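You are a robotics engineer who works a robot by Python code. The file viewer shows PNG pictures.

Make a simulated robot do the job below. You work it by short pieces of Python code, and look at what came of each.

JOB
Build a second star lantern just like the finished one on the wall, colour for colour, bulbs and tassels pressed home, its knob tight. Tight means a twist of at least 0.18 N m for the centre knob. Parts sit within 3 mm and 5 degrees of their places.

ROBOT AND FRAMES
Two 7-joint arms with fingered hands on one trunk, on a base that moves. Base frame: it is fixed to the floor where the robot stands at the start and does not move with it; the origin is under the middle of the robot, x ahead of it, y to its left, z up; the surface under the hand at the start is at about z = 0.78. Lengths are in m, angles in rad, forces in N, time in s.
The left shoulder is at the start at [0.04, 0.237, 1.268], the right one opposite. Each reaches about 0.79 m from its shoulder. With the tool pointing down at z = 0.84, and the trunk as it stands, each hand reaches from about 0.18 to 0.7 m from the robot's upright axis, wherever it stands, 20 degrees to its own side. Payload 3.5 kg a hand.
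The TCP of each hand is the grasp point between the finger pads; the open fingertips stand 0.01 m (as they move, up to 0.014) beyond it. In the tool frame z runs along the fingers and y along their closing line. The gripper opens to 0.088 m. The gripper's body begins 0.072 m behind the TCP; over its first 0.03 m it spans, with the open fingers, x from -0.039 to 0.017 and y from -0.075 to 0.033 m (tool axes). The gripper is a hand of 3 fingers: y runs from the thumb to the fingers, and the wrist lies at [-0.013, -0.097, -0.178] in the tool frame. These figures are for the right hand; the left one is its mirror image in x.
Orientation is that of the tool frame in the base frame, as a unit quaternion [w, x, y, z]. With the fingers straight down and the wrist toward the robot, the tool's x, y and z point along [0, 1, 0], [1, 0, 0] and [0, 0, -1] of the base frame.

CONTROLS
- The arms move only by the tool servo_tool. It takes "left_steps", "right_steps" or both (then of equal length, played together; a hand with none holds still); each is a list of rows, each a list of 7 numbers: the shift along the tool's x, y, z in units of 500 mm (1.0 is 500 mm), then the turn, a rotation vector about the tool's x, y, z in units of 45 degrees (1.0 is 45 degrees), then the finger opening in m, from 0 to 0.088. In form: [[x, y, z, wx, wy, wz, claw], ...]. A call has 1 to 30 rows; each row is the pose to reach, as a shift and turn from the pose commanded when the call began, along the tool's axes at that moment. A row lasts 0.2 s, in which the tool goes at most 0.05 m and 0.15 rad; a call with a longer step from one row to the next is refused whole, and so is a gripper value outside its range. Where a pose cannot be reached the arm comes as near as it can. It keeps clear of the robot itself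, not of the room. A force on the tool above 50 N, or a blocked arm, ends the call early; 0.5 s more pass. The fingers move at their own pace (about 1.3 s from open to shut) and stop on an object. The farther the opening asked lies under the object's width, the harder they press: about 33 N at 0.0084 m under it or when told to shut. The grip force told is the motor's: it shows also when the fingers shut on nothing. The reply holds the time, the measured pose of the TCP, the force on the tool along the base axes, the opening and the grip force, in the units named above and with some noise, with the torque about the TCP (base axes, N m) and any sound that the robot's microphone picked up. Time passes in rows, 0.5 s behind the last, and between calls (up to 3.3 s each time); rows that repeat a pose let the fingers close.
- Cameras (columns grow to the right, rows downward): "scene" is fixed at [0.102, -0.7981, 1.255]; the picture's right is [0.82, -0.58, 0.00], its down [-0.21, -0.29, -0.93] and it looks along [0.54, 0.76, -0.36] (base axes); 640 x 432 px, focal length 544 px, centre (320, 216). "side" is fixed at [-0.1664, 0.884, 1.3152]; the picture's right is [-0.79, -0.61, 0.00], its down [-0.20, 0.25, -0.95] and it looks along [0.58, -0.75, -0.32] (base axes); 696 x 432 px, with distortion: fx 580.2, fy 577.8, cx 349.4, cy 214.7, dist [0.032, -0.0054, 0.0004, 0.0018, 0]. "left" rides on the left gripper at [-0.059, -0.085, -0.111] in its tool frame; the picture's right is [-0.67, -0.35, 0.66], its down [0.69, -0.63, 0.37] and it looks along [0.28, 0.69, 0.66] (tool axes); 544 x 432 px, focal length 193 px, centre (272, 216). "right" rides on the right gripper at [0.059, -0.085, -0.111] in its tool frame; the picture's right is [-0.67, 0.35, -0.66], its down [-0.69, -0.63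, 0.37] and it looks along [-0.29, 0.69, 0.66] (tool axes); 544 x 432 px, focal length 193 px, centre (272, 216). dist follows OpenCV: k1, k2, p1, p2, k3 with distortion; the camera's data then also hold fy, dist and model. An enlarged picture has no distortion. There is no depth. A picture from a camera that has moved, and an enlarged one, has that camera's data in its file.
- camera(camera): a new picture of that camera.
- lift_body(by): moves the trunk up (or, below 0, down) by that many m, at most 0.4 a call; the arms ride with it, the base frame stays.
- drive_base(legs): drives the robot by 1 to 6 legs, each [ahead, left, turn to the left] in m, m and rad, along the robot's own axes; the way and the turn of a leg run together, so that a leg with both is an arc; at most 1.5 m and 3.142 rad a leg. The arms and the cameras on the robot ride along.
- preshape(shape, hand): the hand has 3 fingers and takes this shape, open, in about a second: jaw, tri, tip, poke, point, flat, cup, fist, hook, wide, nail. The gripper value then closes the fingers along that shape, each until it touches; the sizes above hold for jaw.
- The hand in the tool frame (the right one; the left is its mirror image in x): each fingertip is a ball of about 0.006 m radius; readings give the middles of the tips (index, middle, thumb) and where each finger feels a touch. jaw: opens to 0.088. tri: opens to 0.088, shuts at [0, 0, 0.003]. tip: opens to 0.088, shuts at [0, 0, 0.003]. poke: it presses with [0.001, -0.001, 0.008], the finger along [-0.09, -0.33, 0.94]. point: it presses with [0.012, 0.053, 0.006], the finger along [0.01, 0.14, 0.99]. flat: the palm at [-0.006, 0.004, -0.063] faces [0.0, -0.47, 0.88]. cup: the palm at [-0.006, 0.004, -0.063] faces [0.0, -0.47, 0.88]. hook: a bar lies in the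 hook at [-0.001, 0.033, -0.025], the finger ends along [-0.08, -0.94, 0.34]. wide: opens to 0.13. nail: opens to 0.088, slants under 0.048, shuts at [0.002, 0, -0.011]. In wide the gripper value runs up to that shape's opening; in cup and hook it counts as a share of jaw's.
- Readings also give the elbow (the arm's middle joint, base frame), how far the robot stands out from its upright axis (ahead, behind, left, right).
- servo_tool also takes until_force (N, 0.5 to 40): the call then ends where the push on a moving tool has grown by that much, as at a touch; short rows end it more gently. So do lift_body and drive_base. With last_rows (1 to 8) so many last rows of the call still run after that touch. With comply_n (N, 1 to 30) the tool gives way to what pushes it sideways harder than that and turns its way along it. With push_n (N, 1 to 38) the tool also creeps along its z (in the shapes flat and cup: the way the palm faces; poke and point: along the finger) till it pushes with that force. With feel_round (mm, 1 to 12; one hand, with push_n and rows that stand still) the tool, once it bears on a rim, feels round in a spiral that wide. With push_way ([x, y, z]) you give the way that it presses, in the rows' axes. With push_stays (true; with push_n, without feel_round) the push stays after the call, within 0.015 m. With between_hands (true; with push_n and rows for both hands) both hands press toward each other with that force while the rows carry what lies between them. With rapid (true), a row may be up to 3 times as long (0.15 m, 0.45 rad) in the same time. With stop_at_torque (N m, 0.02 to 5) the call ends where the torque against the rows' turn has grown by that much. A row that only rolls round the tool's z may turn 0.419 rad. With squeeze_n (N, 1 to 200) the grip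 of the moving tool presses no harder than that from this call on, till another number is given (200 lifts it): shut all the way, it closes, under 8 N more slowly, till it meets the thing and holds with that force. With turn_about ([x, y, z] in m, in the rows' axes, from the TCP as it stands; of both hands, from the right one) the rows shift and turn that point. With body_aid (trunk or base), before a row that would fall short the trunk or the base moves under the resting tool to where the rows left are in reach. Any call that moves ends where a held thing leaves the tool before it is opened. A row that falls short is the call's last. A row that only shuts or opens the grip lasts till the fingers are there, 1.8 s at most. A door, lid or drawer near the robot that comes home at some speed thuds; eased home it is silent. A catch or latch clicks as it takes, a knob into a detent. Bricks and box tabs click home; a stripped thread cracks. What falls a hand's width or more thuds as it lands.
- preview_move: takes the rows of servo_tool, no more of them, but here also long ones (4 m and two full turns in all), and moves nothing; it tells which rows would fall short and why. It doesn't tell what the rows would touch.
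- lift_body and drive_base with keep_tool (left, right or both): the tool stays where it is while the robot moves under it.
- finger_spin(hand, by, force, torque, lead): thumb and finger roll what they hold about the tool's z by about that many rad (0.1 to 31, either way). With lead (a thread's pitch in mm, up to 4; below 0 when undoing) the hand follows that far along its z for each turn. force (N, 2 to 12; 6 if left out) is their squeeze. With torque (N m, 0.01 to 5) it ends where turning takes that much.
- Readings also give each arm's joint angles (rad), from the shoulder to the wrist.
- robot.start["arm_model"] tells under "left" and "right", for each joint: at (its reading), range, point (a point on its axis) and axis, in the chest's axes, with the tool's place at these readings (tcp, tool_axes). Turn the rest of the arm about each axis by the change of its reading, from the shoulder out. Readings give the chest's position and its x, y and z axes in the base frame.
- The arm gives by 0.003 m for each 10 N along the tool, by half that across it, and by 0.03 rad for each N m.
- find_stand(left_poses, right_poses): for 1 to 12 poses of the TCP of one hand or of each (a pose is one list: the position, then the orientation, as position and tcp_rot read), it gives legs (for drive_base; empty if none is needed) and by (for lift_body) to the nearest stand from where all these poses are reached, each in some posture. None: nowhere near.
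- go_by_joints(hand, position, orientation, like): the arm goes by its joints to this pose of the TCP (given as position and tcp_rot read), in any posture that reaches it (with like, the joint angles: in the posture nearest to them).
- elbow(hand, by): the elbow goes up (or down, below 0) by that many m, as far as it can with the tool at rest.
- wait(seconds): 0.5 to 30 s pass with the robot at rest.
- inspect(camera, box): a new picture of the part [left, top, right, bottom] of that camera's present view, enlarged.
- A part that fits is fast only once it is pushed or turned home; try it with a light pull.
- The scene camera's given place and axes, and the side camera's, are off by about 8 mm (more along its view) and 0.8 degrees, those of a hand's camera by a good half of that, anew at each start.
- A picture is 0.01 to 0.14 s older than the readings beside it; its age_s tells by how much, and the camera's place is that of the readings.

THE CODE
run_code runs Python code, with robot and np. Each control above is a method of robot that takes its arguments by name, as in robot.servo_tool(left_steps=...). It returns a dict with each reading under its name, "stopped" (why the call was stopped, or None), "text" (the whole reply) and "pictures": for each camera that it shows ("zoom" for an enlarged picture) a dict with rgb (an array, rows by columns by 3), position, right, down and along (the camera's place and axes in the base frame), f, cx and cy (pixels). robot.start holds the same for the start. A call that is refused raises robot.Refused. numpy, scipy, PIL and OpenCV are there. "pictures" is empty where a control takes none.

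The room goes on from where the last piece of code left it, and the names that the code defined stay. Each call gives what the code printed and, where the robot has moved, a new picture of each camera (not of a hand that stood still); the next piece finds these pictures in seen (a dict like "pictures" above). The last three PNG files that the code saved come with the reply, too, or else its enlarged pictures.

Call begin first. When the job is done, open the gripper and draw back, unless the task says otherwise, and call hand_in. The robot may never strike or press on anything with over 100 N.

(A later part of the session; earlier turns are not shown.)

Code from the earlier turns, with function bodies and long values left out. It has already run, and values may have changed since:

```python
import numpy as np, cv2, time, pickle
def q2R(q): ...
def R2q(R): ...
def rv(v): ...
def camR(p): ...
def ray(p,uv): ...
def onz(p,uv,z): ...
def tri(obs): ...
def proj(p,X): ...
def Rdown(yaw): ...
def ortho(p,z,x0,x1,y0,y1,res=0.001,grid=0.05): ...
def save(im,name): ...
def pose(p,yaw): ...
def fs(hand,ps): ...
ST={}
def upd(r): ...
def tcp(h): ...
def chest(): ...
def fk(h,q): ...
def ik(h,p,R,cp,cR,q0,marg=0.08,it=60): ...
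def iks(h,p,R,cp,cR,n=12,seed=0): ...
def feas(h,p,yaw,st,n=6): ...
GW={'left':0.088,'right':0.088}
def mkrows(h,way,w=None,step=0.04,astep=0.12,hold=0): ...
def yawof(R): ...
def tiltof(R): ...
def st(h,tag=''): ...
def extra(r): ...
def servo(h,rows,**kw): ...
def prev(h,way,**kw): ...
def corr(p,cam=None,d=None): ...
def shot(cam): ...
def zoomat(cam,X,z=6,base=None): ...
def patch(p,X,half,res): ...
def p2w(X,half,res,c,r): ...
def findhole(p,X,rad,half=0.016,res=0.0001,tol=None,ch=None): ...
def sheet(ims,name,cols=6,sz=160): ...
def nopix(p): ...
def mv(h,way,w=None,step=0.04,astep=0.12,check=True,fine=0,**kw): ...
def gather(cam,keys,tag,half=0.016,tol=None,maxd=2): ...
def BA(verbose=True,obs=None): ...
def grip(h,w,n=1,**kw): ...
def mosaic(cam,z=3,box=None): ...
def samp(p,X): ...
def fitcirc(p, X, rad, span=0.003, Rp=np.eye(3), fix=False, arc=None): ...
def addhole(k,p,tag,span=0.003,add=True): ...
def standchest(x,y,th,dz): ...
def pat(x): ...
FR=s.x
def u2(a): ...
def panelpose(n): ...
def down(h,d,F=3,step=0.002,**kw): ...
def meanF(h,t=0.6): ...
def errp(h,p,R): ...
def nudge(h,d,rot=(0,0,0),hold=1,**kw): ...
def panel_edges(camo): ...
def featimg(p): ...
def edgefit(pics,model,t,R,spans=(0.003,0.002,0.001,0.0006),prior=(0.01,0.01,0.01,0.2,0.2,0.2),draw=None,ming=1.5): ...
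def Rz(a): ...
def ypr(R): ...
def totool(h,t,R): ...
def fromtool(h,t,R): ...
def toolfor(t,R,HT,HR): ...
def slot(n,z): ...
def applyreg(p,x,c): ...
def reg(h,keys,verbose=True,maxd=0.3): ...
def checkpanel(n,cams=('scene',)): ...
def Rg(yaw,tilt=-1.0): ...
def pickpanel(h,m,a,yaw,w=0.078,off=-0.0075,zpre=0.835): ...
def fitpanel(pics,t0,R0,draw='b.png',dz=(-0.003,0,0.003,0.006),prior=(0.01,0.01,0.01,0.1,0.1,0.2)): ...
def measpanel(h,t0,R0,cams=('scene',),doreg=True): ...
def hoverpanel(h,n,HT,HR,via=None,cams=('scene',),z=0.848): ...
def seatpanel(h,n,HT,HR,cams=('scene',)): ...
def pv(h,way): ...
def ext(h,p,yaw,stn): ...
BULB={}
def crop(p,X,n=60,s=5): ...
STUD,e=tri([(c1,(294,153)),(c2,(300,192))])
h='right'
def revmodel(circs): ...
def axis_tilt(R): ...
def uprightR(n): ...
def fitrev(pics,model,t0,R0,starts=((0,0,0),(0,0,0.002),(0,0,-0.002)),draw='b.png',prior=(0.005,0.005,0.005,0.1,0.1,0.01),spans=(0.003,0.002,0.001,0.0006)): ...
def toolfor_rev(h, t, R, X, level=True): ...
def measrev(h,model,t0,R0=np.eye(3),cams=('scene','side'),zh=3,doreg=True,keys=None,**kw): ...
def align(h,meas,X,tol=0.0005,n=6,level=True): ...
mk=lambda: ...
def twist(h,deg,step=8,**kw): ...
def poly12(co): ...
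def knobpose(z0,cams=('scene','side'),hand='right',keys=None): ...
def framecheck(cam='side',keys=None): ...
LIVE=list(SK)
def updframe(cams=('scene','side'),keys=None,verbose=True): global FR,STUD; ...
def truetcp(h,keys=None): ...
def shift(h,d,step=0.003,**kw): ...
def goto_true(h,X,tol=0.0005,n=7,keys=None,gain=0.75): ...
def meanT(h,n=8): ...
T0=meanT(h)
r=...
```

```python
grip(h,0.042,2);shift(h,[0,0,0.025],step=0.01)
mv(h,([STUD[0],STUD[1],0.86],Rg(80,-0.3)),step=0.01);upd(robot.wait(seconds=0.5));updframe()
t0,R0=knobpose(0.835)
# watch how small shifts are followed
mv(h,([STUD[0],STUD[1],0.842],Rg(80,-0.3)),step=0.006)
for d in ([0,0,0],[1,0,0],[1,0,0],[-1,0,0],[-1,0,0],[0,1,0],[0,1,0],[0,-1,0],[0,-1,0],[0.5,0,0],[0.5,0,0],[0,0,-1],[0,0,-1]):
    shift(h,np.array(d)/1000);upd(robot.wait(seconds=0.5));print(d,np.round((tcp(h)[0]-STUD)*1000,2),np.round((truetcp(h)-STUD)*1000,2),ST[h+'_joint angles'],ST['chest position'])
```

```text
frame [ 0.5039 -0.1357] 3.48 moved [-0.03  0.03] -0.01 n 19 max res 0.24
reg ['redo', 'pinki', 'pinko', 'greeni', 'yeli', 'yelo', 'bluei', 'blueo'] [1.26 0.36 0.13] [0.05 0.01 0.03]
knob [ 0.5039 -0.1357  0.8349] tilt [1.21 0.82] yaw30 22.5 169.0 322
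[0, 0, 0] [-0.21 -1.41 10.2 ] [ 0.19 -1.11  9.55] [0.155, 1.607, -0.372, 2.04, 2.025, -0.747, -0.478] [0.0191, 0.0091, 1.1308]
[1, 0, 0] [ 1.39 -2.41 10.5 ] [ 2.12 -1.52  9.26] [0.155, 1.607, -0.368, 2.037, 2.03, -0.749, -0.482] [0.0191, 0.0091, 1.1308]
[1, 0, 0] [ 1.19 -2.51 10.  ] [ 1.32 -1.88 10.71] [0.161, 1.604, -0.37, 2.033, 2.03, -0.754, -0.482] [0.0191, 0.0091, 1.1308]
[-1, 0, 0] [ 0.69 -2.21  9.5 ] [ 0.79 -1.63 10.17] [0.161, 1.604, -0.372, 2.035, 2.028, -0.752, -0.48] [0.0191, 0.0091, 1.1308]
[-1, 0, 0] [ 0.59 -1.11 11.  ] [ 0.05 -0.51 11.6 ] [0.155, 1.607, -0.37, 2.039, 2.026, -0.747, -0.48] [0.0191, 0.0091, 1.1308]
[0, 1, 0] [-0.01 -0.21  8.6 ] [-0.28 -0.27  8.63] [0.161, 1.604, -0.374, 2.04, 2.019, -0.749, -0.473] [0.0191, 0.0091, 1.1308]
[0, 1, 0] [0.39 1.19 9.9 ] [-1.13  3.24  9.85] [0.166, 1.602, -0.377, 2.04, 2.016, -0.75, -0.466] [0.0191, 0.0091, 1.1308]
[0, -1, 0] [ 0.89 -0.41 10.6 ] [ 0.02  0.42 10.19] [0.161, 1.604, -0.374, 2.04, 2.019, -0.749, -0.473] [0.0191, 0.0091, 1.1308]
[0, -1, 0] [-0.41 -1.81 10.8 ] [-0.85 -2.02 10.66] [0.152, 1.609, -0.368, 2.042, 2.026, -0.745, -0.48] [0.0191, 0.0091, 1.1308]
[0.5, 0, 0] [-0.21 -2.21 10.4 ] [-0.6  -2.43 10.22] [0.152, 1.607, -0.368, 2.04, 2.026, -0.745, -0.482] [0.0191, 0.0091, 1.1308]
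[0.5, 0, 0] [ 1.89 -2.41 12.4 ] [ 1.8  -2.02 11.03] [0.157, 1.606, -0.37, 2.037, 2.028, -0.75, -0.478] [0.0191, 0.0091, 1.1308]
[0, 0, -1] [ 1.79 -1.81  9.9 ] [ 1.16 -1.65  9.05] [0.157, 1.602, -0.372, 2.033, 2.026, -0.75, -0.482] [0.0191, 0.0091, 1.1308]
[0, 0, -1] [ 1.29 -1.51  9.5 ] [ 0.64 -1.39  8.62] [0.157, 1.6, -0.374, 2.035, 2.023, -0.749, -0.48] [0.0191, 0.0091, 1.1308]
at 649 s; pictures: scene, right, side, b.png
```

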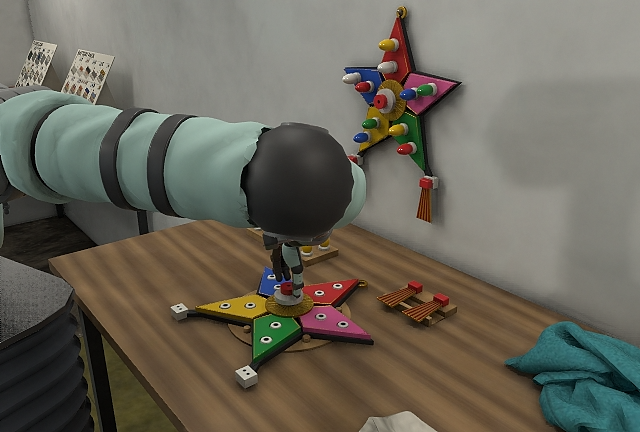

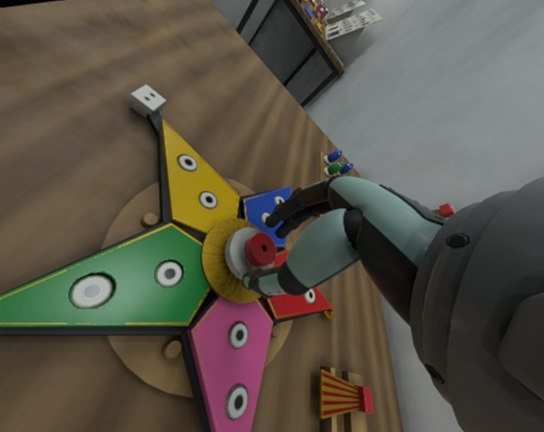

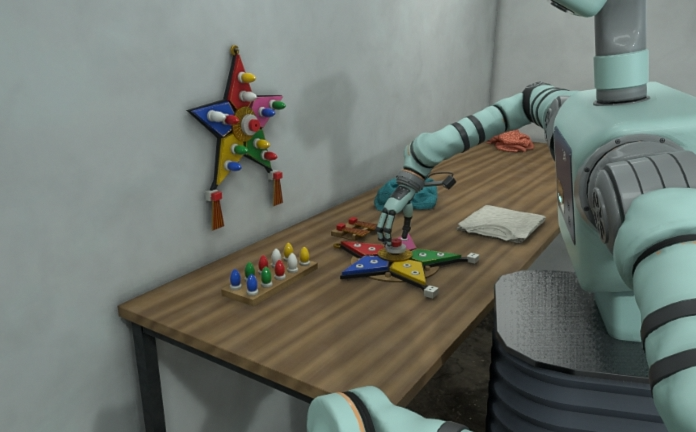

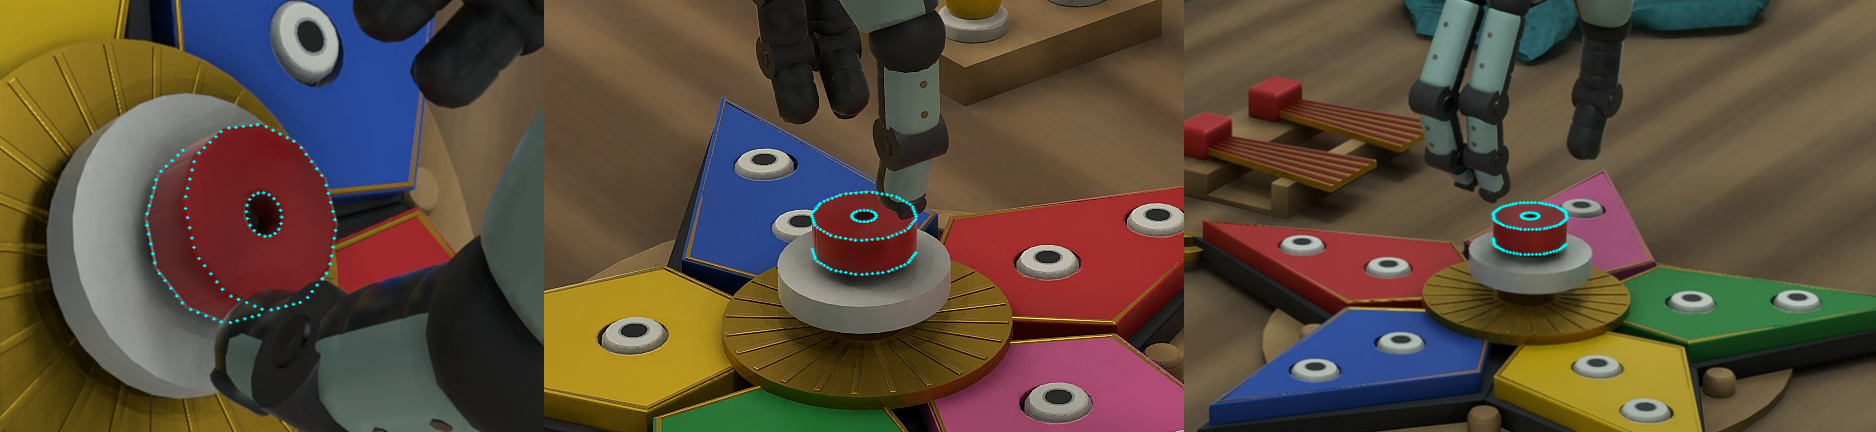

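```python
shift(h,[-0.0008,0.0015,-0.006]);upd(robot.wait(seconds=0.5));print(np.round((truetcp(h)-STUD)*1000,2))
T0=meanT(h,10);print('free',T0)
servo(h,[[0,0,0,0,0,0,0.005]]*4,squeeze_n=28);st(h,'shut');print(ST.get(h+'_touch'),meanT(h,5))
for i in range(7):
    r=twist(h,7,step=1.0,stop_at_torque=0.3 if i==0 else 0.15)
    T,F=meanT(h,6);tz=T[2]-T0[0][2];print('   Tz',round(tz,3),F)
    t0,R0=knobpose(0.835)
    if tz>0.27: break
    if np.linalg.norm(F[:2])>2.5: shift(h,np.r_[F[:2]*0.00022,0])
updframe()
```

```text
[0.2  0.11 3.29]
free (array([-0.003,  0.005,  0.004]), array([0.03, 0.03, 0.02]))
shut right [ 0.5057 -0.1361  0.8341] yaw 79.9 tilt 0.4 w 0.0166 g 28.2 F [2.7, -1.2, -1.3] elb [0.325, -0.4409, 1.1159] q [ 0.17  1.58 -0.39  2.03  2.   -0.75 -0.47] 
[[0.0077, 0.0115, 0.0033], [-0.0076, 0.0099, 0.0019], [0.0002, -0.0133, 0.0023]] (array([-0.01 , -0.002,  0.002]), array([ 1.83, -1.26,  0.12]))
twist right [ 0.5041 -0.1368  0.8334] yaw 73.2 tilt 0.3 w 0.016 g 27.6 F [-0.7, 0.8, -0.8] elb [0.325, -0.4438, 1.125] q [ 0.15  1.62 -0.41  2.07  1.86 -0.65 -0.29] 
  torque [0.03, 0.0, 0.1]
   Tz 0.081 [ 0.92 -0.67  0.96]
reg ['pinki', 'pinko', 'greeni', 'greeno', 'yeli', 'yelo', 'bluei', 'blueo'] [-0.6   0.21 -0.19] [ 0.13  0.03 -0.46]
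knob [ 0.504  -0.1355  0.8347] tilt [ 0.98 -0.7 ] yaw30 18.9 125.0 296
   > stopped in row 7 (right hand): the torque grew by the amount asked; the commanded pose is now the measured one
twist right [ 0.5053 -0.1361  0.8332] yaw 66.2 tilt 0.2 w 0.0155 g 28.4 F [1.8, -2.0, 1.0] elb [0.3276, -0.4428, 1.1356] q [ 0.15  1.65 -0.44  2.12  1.66 -0.58 -0.03] STOP stopped in row 7 (right hand): the torque grew by the amount asked; the commanded pose is now the measured one
  torque [0.01, 0.02, 0.21]
   Tz 0.189 [ 4.64 -3.1   1.4 ]
reg ['pinki', 'pinko', 'greeni', 'greeno', 'yeli', 'yelo', 'bluei', 'blueo'] [ 0.95 -0.34 -0.81] [ 0.11  0.04 -1.34]
knob [ 0.5039 -0.1356  0.8346] tilt [-0.52 -1.85] yaw30 15.2 123.0 289
twist right [ 0.5055 -0.1368  0.8344] yaw 59.6 tilt 0.1 w 0.0151 g 28.0 F [3.2, -3.1, -0.5] elb [0.3217, -0.4453, 1.136] q [ 0.13  1.66 -0.42  2.15  1.45 -0.57  0.25] 
  torque [0.05, -0.04, 0.26]
   Tz 0.203 [ 2.18 -1.74  1.04]
reg ['pinki', 'pinko', 'greeni', 'greeno', 'yeli', 'yelo', 'bluei', 'blueo'] [0.06 0.41 0.04] [ 0.07  0.05 -1.11]
knob [ 0.5038 -0.1357  0.8348] tilt [-0.9  -1.36] yaw30 13.3 137.0 288
twist right [ 0.5062 -0.137   0.8345] yaw 52.4 tilt 0.3 w 0.0151 g 28.3 F [1.0, -2.8, -0.2] elb [0.319, -0.4476, 1.128] q [ 0.08  1.64 -0.37  2.19  1.26 -0.63  0.55] 
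  torque [0.07, -0.02, 0.23]
   Tz 0.253 [ 2.63 -1.9   0.02]
reg ['pinki', 'pinko', 'greeni', 'greeno', 'yeli', 'yelo', 'bluei', 'blueo'] [-0.27 -0.02  0.3 ] [0.06 0.01 0.04]
knob [ 0.5039 -0.1356  0.8349] tilt [ 0.05 -0.86] yaw30 6.8 166.0 299
twist right [ 0.5073 -0.1374  0.8338] yaw 45.8 tilt 0.3 w 0.0157 g 28.2 F [2.0, -0.7, -0.1] elb [0.3171, -0.4504, 1.1217] q [ 0.05  1.6  -0.33  2.22  1.14 -0.72  0.79] 
  torque [0.02, -0.03, 0.3]
   Tz 0.196 [ 3.38 -1.9   0.38]
reg ['redi', 'pinki', 'pinko', 'greeni', 'greeno', 'yeli', 'yelo', 'bluei', 'blueo'] [-0.    0.34 -0.34] [ 0.07  0.02 -0.23]
knob [ 0.5039 -0.1355  0.8349] tilt [-0.4  -0.31] yaw30 0.5 156.0 299
twist right [ 0.5071 -0.1403  0.8331] yaw 38.3 tilt 0.3 w 0.014 g 28.0 F [-0.1, -8.4, 0.3] elb [0.3097, -0.4499, 1.1094] q [ 0.03  1.55 -0.29  2.26  1.04 -0.86  1.01] 
  torque [0.02, -0.02, 0.19]
   Tz 0.148 [ 1.18 -8.9   0.48]
reg ['pinki', 'pinko', 'greeni', 'greeno', 'yeli', 'yelo', 'bluei', 'blueo'] [ 0.28 -0.3   0.43] [ 0.09 -0.   -1.22]
knob [ 0.5042 -0.1357  0.8344] tilt [-0.14 -0.16] yaw30 29.3 153.0 297
twist right [ 0.5072 -0.1426  0.833 ] yaw 31.2 tilt 0.2 w 0.0125 g 28.0 F [1.4, -8.7, 0.2] elb [0.3113, -0.4526, 1.0953] q [ 0.02  1.51 -0.26  2.29  0.98 -0.99  1.2 ] 
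  torque [-0.03, -0.03, -0.03]
   Tz -0.042 [ 1.98 -8.27 -0.03]
reg ['pinki', 'pinko', 'greeni', 'greeno', 'yeli', 'yelo', 'bluei'] [ 0.47 -2.57  0.62] [ 0.25  0.01 -1.44]
knob [ 0.5039 -0.1355  0.8349] tilt [0.08 1.65] yaw30 0.4 162.0 311
frame [ 0.5034 -0.1344] 4.88 moved [-0.47  1.24] 1.4 n 17 max res 0.19
at 697 s; pictures: scene, right, side, b.png
```

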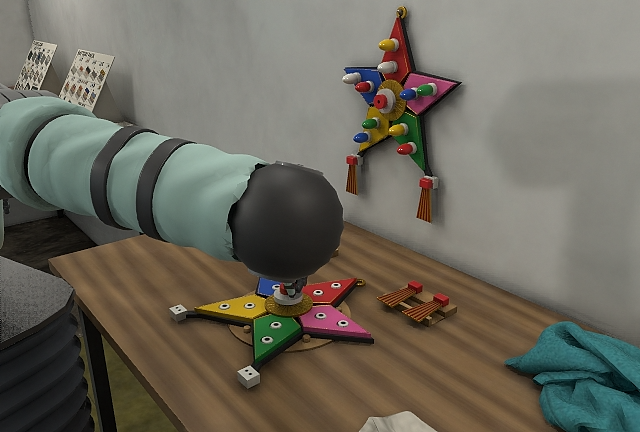

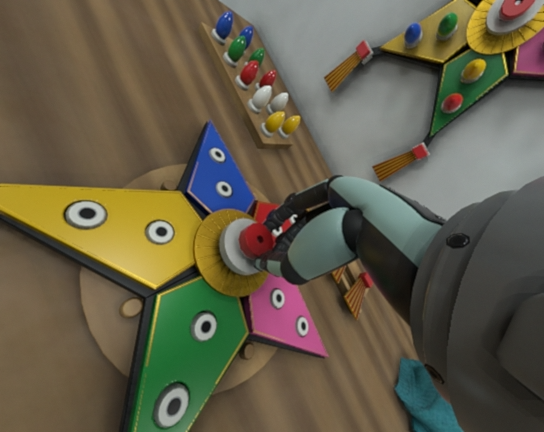

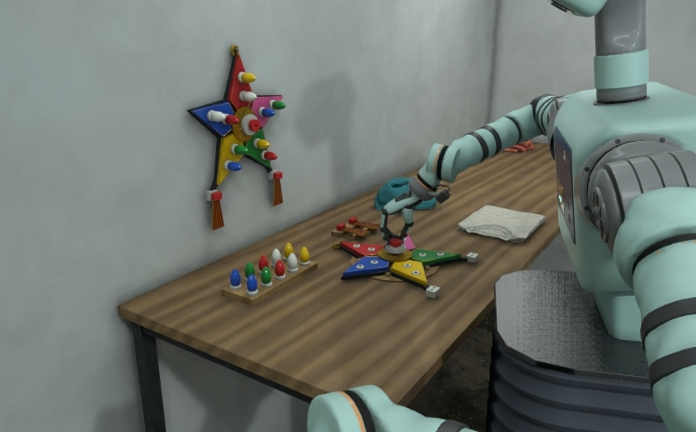

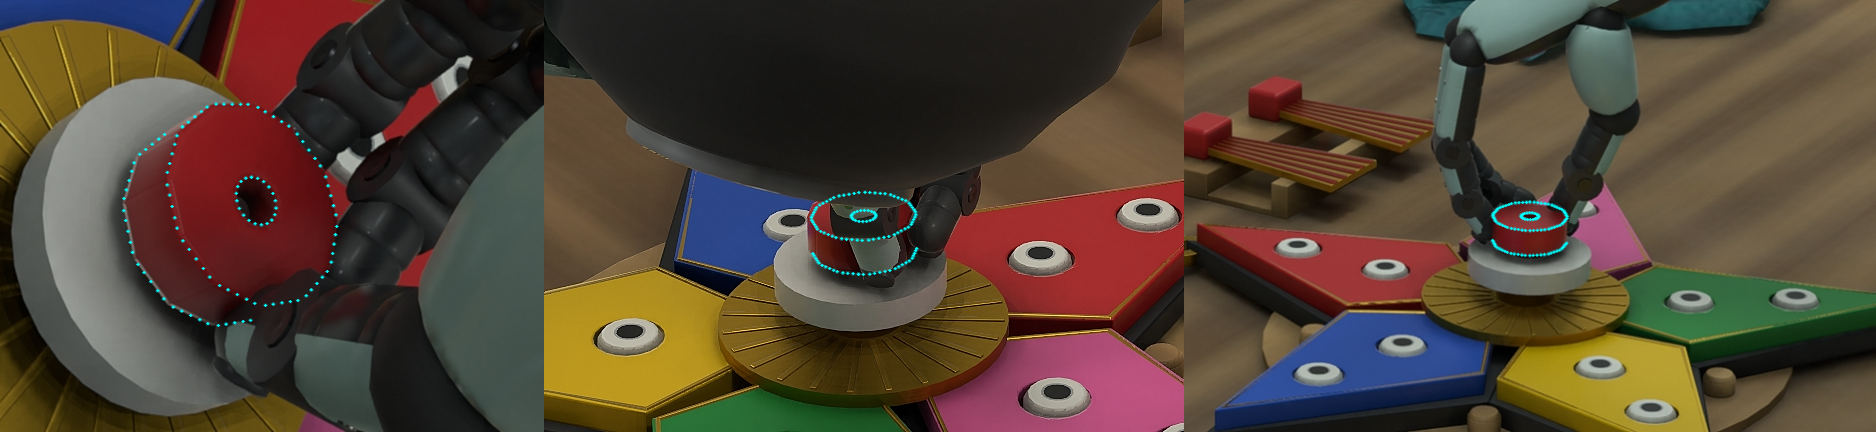

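```python
grip(h,0.046,2);shift(h,[0,0,0.025],step=0.01);st(h)
mv(h,([STUD[0],STUD[1],0.86],Rg(85,-0.3)),step=0.01);upd(robot.wait(seconds=0.5));updframe()
t0,R0=knobpose(0.835);k0=(ypr(R0)[0]-np.degrees(FR[2]))%30
mv(h,([STUD[0],STUD[1],0.838],Rg(85,-0.3)),step=0.006)
goto_true(h,np.r_[STUD[:2],0.8338],tol=0.0007,gain=0.5)
T0=meanT(h,10);print('free',T0)
servo(h,[[0,0,0,0,0,0,0.005]]*4,squeeze_n=30);st(h,'shut');print(ST.get(h+'_touch'))
r=twist(h,28,step=1.0,stop_at_torque=0.27)
T,F=meanT(h,8);print('   Tz',round(T[2]-T0[0][2],3),F,ST.get(h+'_touch'))
updframe();t0,R0=knobpose(0.835);print('knob vs frame',k0,(ypr(R0)[0]-np.degrees(FR[2]))%30)
```

```text
right [ 0.5079 -0.1413  0.8588] yaw 31.0 tilt 0.3 w 0.0455 g 0.1 F [-0.1, -0.6, 0.9] elb [0.3125, -0.4519, 1.1245] q [-0.    1.6  -0.2   2.32  1.06 -0.97  1.23] 
frame [ 0.5034 -0.1344] 4.87 moved [-0.01  0.01] -0.01 n 19 max res 0.23
reg ['redo', 'pinki', 'pinko', 'greeni', 'greeno', 'yeli', 'yelo', 'bluei'] [0.02 0.38 0.56] [ 0.1   0.06 -0.07]
knob [ 0.5034 -0.1346  0.8351] tilt [0.07 1.25] yaw30 2.5 180.0 324
true err [0.45 0.06 0.28] 6
free (array([-0.004,  0.   , -0.007]), array([-0.08, -0.03, -0.15]))
shut right [ 0.5043 -0.135   0.8342] yaw 85.1 tilt 0.3 w 0.0196 g 20.8 F [-1.0, -0.3, -0.2] elb [0.3288, -0.4432, 1.104] q [ 0.18  1.54 -0.36  2.    2.08 -0.86 -0.56] 
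[[0.0064, 0.0121, 0.0027], [-0.0059, 0.0119, 0.0031], [-0.0002, -0.0132, 0.0022]]
twist right [ 0.5061 -0.1366  0.8325] yaw 57.2 tilt 0.4 w 0.018 g 29.9 F [3.3, -1.0, 0.2] elb [0.3213, -0.4486, 1.1332] q [ 0.08  1.64 -0.37  2.17  1.37 -0.6   0.36] 
  torque [-0.03, 0.01, 0.15]
   Tz 0.058 [ 4.63 -2.37 -0.05] [[0.009, 0.0124, 0.0036], [-0.0051, 0.0099, 0.0028], [0.0011, -0.0124, 0.0021]]
frame [ 0.5035 -0.1344] 4.91 moved [0.09 0.04] 0.04 n 18 max res 1.25
reg ['pinki', 'pinko', 'greeni', 'greeno', 'yeli', 'yelo', 'bluei', 'blueo'] [-0.1  -0.18 -1.04] [0.05 0.04 0.01]
knob [ 0.5033 -0.1345  0.8351] tilt [-0.22 -0.75] yaw30 1.6 159.0 303
knob vs frame 27.66158184640474 26.73123304457348
at 730 s; pictures: scene, right, side, b.png
```

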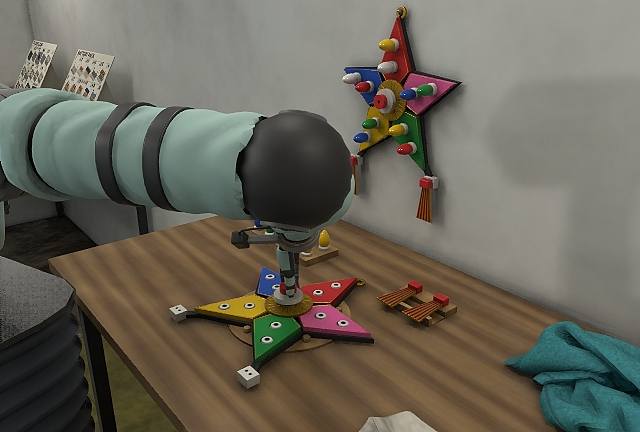

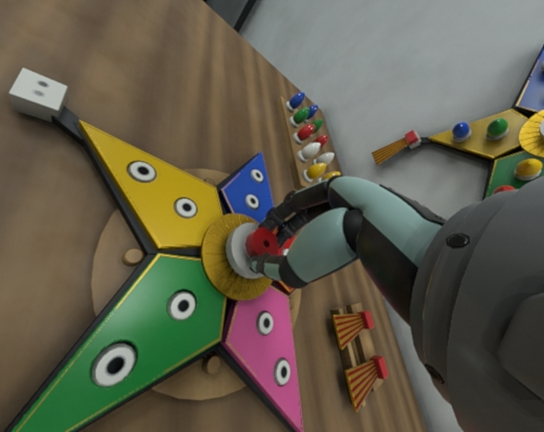

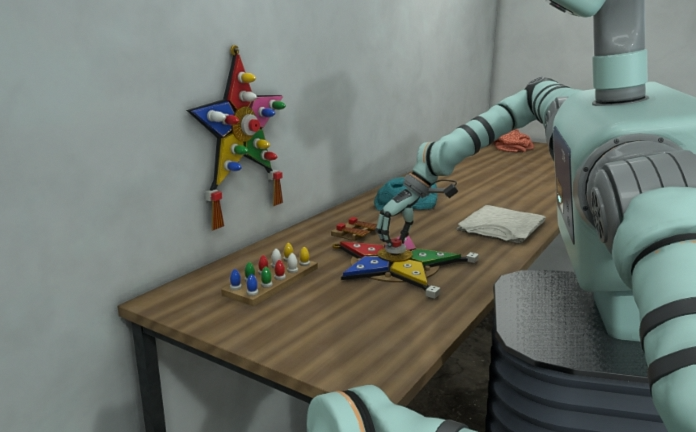

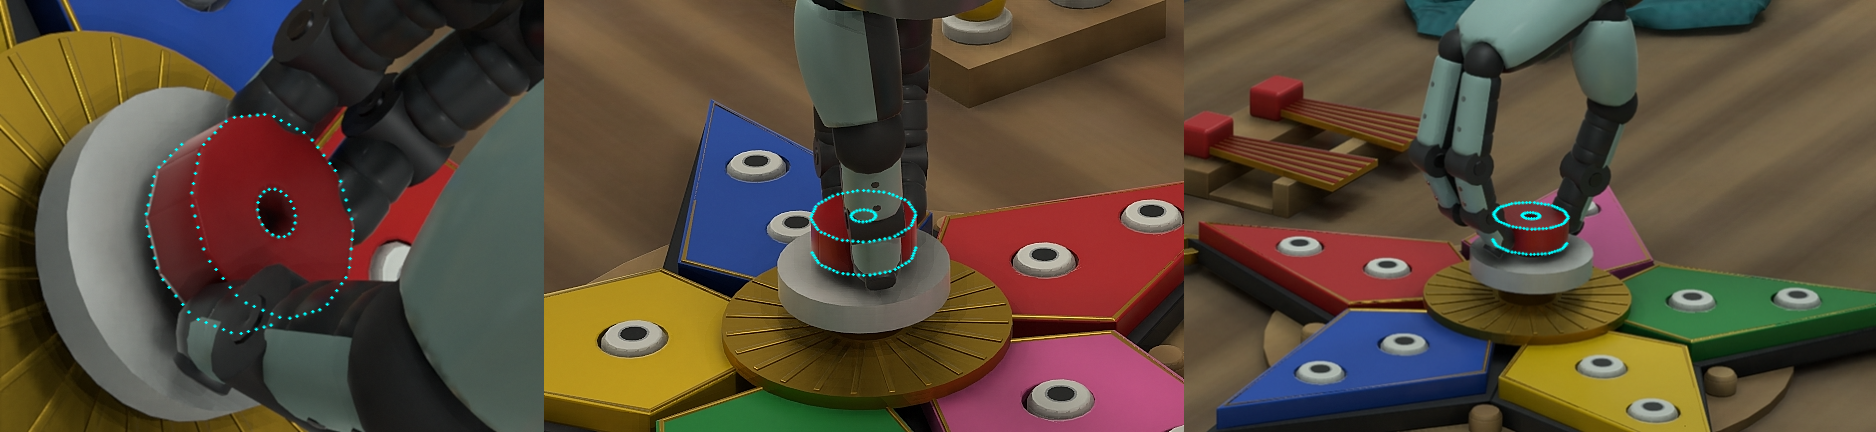

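```python
def meanT(h,n=8,show=False):
    T=[];F=[]
    for i in range(n):
        r=upd(robot.wait(seconds=0.5));extra(r);T.append(r[h+'_wrist_torque']);F.append(r[h+'_mean force'])
    if show: print('    ',[t[2] for t in T])
    return np.round(np.mean(T,0),3),np.round(np.mean(F,0),2)
def knobtop(tag):
    f=reg(h,LIVE,verbose=False);X=np.r_[STUD[:2],0.835];p=f(zoomat(h,X,6))
    im=patch(p,X,0.02,0.0001).copy();im=np.clip(im.astype(float)*1.7,0,255).astype(np.uint8)
    c=fitcirc(p,X,0.0033,0.0015)[0]
    an=np.radians(np.arange(0,360,1.0));rr=np.arange(0.0125,0.015,0.00005)
    g=samp(p,c+np.c_[np.cos(an),np.sin(an),0*an][:,None,:]*rr[None,:,None]);e=np.linalg.norm(np.gradient(cv2.GaussianBlur(g,(0,0),sigmaX=2,sigmaY=0.7),axis=1),axis=2);e/=e.max(1,keepdims=True)+3
    sc=[]
    for ph in np.arange(0,30,0.25):
        d=(np.degrees(an)-ph)%30-15;r=0.014*np.cos(np.radians(15))/np.cos(np.radians(d))
        sc.append(max(e[np.arange(360),np.clip(np.round((r+o-0.0125)/0.00005).astype(int),0,len(rr)-1)].sum() for o in(-0.0002,-0.0001,0,0.0001)))
    ph=np.argmax(sc)*0.25;rel=(ph-np.degrees(FR[2]))%30
    print('    ',tag,'knob phase vs frame',round(rel,1),'hand yaw',round(yawof(tcp(h)[1]),1));return (tag+' %.1f'%rel,im)
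ims=[knobtop('0')];print(meanT(h,4,True))
for i in range(5):
    r=twist(h,4,step=1.0,stop_at_torque=0.2);T,F=meanT(h,4,True);print('   Tz',round(T[2]-T0[0][2],3),F,ST[h+'_fingertips'])
    updframe(cams=('side',));ims.append(knobtop(str(i+1)))
    if T[2]>0.25: break
sheet(ims,'s.png',3,400)
```

```text
0 knob phase vs frame 26.1 hand yaw 57.1
     [-0.01, 0.03, -0.05, 0.13]
(array([-0.032, -0.008,  0.025]), array([ 6.92, -3.1 , -0.11]))
twist right [ 0.5061 -0.1374  0.8338] yaw 53.0 tilt 0.7 w 0.0173 g 29.7 F [5.7, -2.5, 0.8] elb [0.3191, -0.4472, 1.1264] q [ 0.05  1.62 -0.34  2.2   1.25 -0.63  0.54] 
  torque [-0.02, -0.01, 0.18]
     [0.16, 0.22, 0.16, 0.1]
   Tz 0.167 [ 5.28 -3.06 -0.08] [[0.0095, 0.0146, 0.003], [-0.007, 0.0137, 0.0021], [0.0005, -0.0154, 0.0022]]
frame [ 0.5033 -0.1345] 4.81 moved [-0.16 -0.1 ] -0.1 n 8 max res 0.14
     1 knob phase vs frame 24.4 hand yaw 53.0
   > stopped in row 3 (right hand): the torque grew by the amount asked; the commanded pose is now the measured one
twist right [ 0.5052 -0.1365  0.8328] yaw 51.5 tilt 0.3 w 0.0174 g 29.8 F [3.1, -2.4, 0.2] elb [0.3156, -0.4527, 1.1235] q [ 0.05  1.62 -0.33  2.2   1.22 -0.66  0.59] STOP stopped in row 3 (right hand): the torque grew by the amount asked; the commanded pose is now the measured one
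  torque [-0.01, 0.0, 0.25]
     [0.23, 0.18, 0.17, 0.2]
   Tz 0.202 [ 3.52 -2.41  0.01] [[0.0073, 0.0151, 0.0019], [-0.007, 0.0119, 0.002], [0.0005, -0.0164, 0.0018]]
frame [ 0.5035 -0.1347] 4.51 moved [ 0.12 -0.23] -0.3 n 8 max res 0.13
     2 knob phase vs frame 23.0 hand yaw 51.3
twist right [ 0.5051 -0.1367  0.8327] yaw 47.4 tilt 0.5 w 0.0176 g 30.0 F [4.6, -2.6, 0.7] elb [0.3147, -0.4491, 1.1179] q [ 0.03  1.59 -0.3   2.22  1.15 -0.72  0.74] 
  torque [0.06, -0.01, 0.23]
     [0.22, 0.24, 0.21, 0.17]
   Tz 0.217 [ 4.7  -3.3   0.07] [[0.0073, 0.0151, 0.0019], [-0.007, 0.0127, 0.0039], [-0.0015, -0.0156, 0.0023]]
frame [ 0.5035 -0.1347] 4.54 moved [0.02 0.02] 0.03 n 8 max res 0.09
     3 knob phase vs frame 22.2 hand yaw 47.4
twist right [ 0.505  -0.1367  0.8328] yaw 43.5 tilt 0.4 w 0.0171 g 29.9 F [2.4, -3.0, -0.7] elb [0.3118, -0.4512, 1.11] q [ 0.02  1.56 -0.28  2.25  1.09 -0.79  0.86] 
  torque [0.01, -0.03, 0.26]
     [0.26, 0.25, 0.27, 0.23]
   Tz 0.259 [ 2.92 -2.53  0.06] [[0.0073, 0.0151, 0.0019], [-0.0073, 0.0133, 0.0017], [-0.0007, -0.0153, 0.002]]
frame [ 0.5036 -0.1349] 4.34 moved [ 0.08 -0.16] -0.19 n 8 max res 0.1
     4 knob phase vs frame 20.2 hand yaw 43.5
at 744 s; pictures: scene, right, side, s.png
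```

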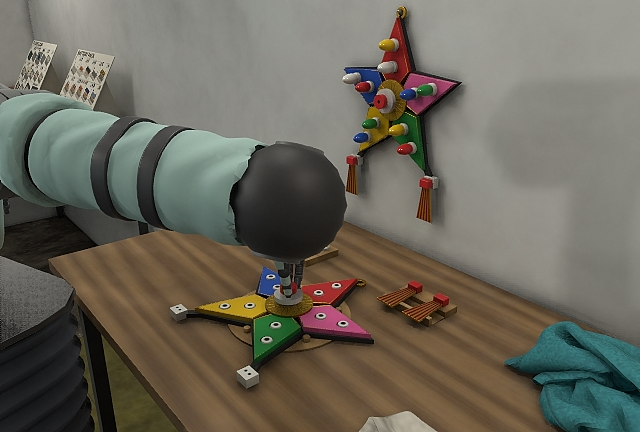

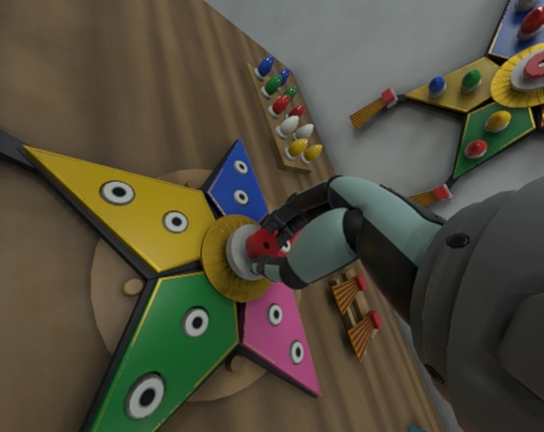

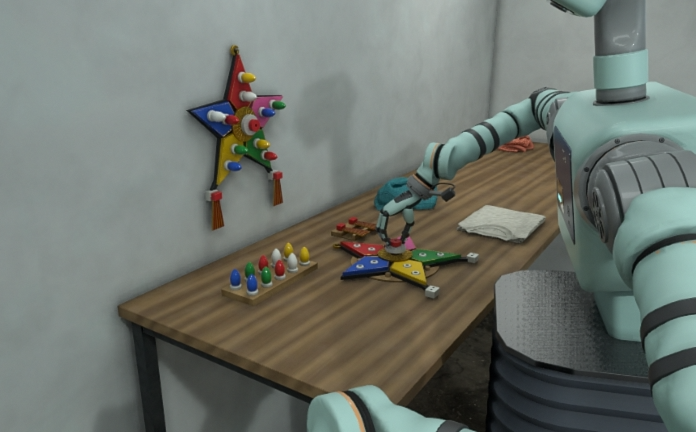

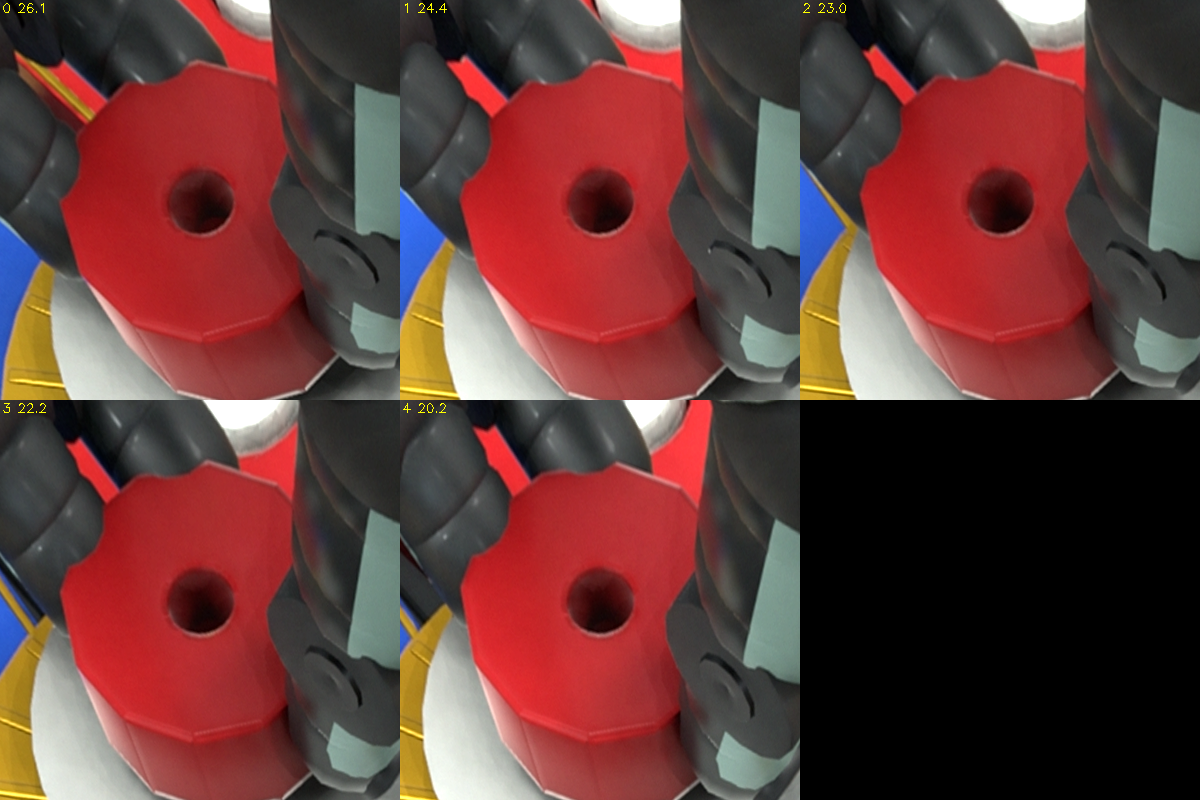

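```python
ims=[]
for i in range(3):
    r=twist(h,4,step=1.3,stop_at_torque=0.12,squeeze_n=36);T,F=meanT(h,3,True);print('   Tz',round(T[2]-T0[0][2],3),F)
    updframe(cams=('side',));ims.append(knobtop(str(i+1)))
    if T[2]>0.29 or np.linalg.norm(F[:2])>7: break
grip(h,0.046,2);shift(h,[0,0,0.03],step=0.01);upd(robot.wait(seconds=0.5));st(h)
updframe();ims.append(knobtop('free'));t0,R0=knobpose(0.835)
sheet(ims,'s.png',4,300)
```

```text
twist right [ 0.5052 -0.1369  0.8326] yaw 39.4 tilt 0.5 w 0.017 g 33.2 F [1.8, -6.4, 0.1] elb [0.309, -0.4497, 1.1002] q [ 0.01  1.53 -0.26  2.26  1.04 -0.87  0.98] 
  torque [0.0, 0.0, 0.29]
     [0.31, 0.3, 0.32]
   Tz 0.317 [ 1.88 -5.37  0.24]
frame [ 0.5036 -0.1349] 4.35 moved [0.03 0.  ] 0.01 n 8 max res 0.11
     1 knob phase vs frame 8.2 hand yaw 39.6
 right [ 0.5045 -0.1348  0.8641] yaw 39.1 tilt 0.5 w 0.0456 g 0.1 F [0.7, 0.0, 0.1] elb [0.3127, -0.4518, 1.1382] q [-0.01  1.64 -0.19  2.31  1.12 -0.85  1.03] 
frame [ 0.5036 -0.1348] 4.35 moved [0.   0.03] 0.0 n 19 max res 0.27
     free knob phase vs frame 8.9 hand yaw 39.1
reg ['redi', 'redo', 'pinki', 'pinko', 'greeni', 'greeno', 'yeli', 'yelo', 'bluei', 'blueo'] [-0.14  0.36  0.61] [ 0.19 -0.06 -0.01]
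knob [ 0.5036 -0.1348  0.8348] tilt [ 0.64 -0.65] yaw30 13.6 189.0 317
at 751 s; pictures: scene, right, side, b.png, s.png
```

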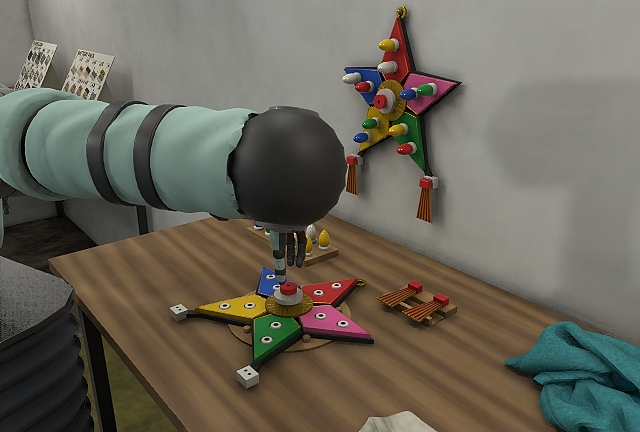

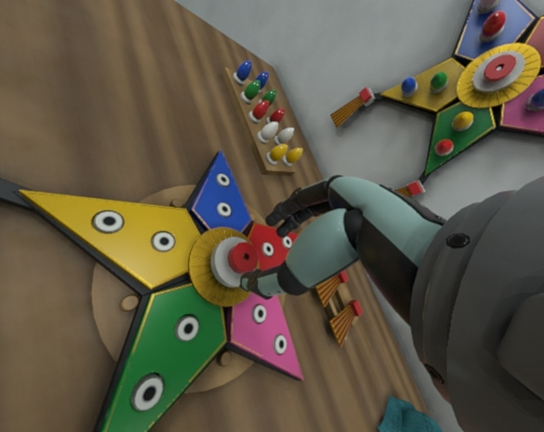

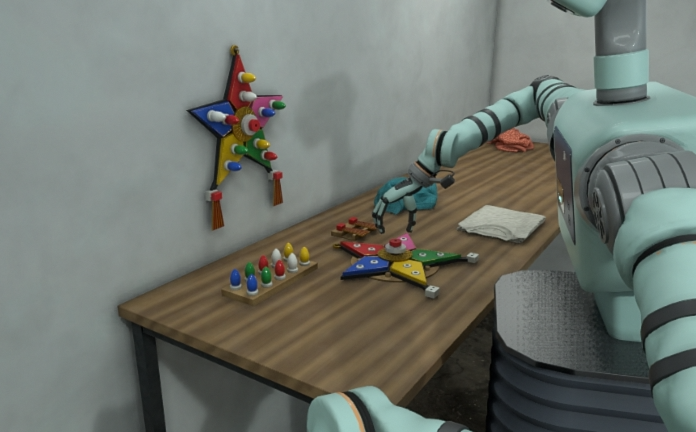

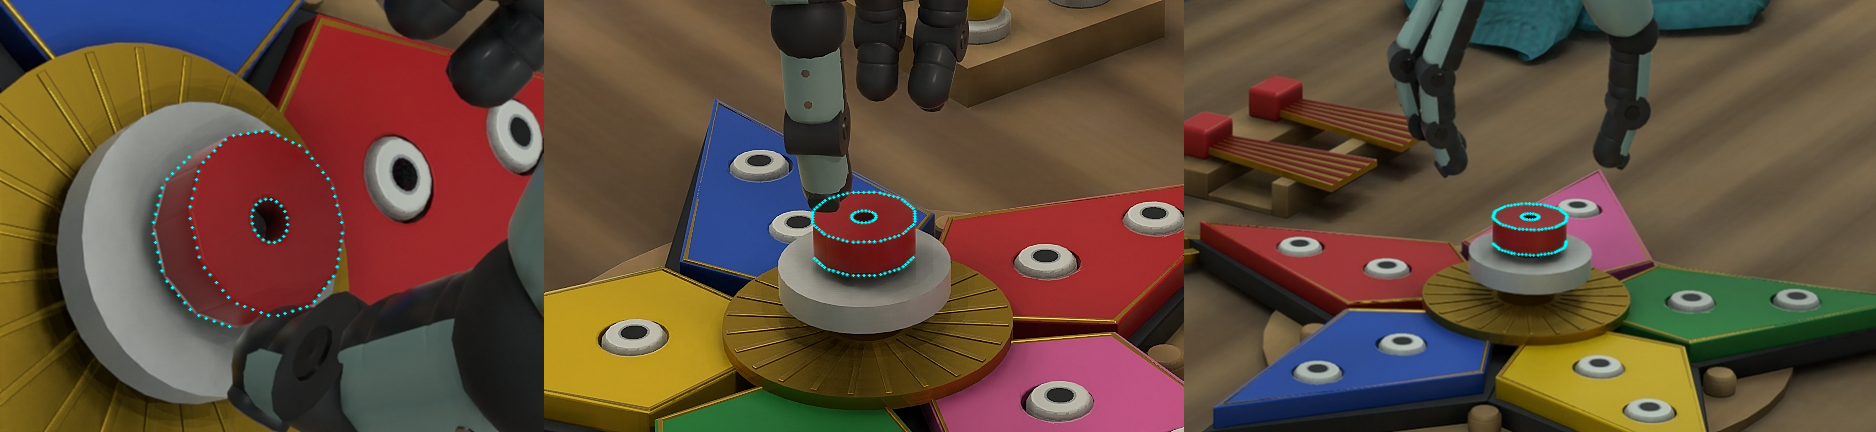

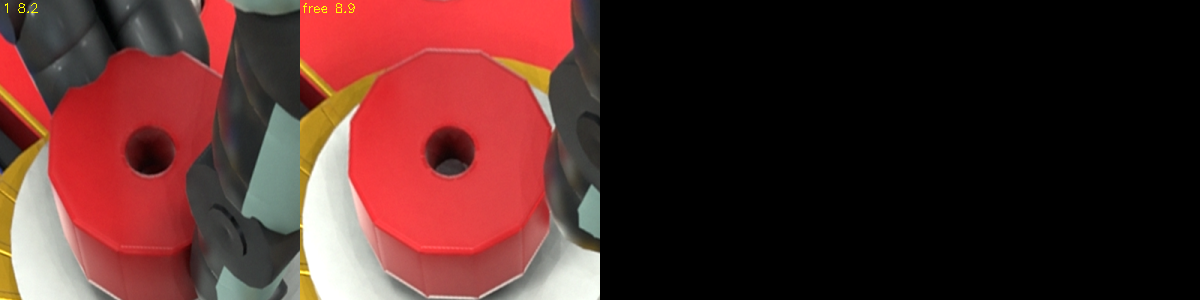

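```python
B0=BULB['yellowF'].copy();B0[2]=0.7935
p=zoomat('scene',B0+[0,0,0.02],6);c=crop(p,B0+[0,0,0.02],90,4)
b=c['rgb'].astype(float);msk=(((b[...,0]+b[...,1])/2-b[...,2])/(b.sum(2)+20)>0.30).astype(np.uint8)
msk=cv2.morphologyEx(msk,cv2.MORPH_OPEN,np.ones((7,7)));k,lab=cv2.connectedComponents(msk);msk=(lab==lab[360,360]).astype(np.uint8)
hull=cv2.convexHull(cv2.findNonZero(msk));msk=np.zeros_like(msk);cv2.fillConvexPoly(msk,hull,1)
an=np.linspace(0,2*np.pi,72);prof=[]
for z in np.arange(0.005,0.0412,0.002):
    best=0
    for r in np.arange(0.0005,0.012,0.0001):
        uv=proj(c,B0+np.c_[r*np.cos(an),r*np.sin(an),z+0*an]).astype(int)
        if msk[uv[:,1],uv[:,0]].mean()>0.95: best=r
    prof.append((round(z,4),round(best,4)))
print(prof)
im=c['rgb'].copy();cv2.polylines(im,[hull],True,(0,255,255),1);save(im,'a.png')
B=BULB['yellowN']
mv(h,[([0.56,-0.06,0.875],Rg(50,-0.3)),([B[0],B[1],0.86],Rg(50,-0.3))],w=0.036);upd(robot.wait(seconds=0.5));st(h)
save(zoomat(h,B-[0,0,0.02],3)['rgb'],'b.png')
```

```text
[(np.float64(0.005), np.float64(0.002)), (np.float64(0.007), np.float64(0.0064)), (np.float64(0.009), np.float64(0.0086)), (np.float64(0.011), np.float64(0.0093)), (np.float64(0.013), np.float64(0.0098)), (np.float64(0.015), np.float64(0.0099)), (np.float64(0.017), np.float64(0.01)), (np.float64(0.019), np.float64(0.01)), (np.float64(0.021), np.float64(0.01)), (np.float64(0.023), np.float64(0.0097)), (np.float64(0.025), np.float64(0.0092)), (np.float64(0.027), np.float64(0.0087)), (np.float64(0.029), np.float64(0.0081)), (np.float64(0.031), np.float64(0.0074)), (np.float64(0.033), np.float64(0.0066)), (np.float64(0.035), np.float64(0.0053)), (np.float64(0.037), np.float64(0.0038)), (np.float64(0.039), np.float64(0.0022)), (np.float64(0.041), 0)]
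 right [0.6397 0.0183 0.8606] yaw 50.3 tilt 0.6 w 0.0366 g 0.1 F [-0.9, 0.0, 0.1] elb [0.4227, -0.3066, 1.0251] q [ 0.85  1.04 -0.64  1.66  1.4  -1.19  0.56]
at 753 s; pictures: scene, right, side, a.png, b.png
```

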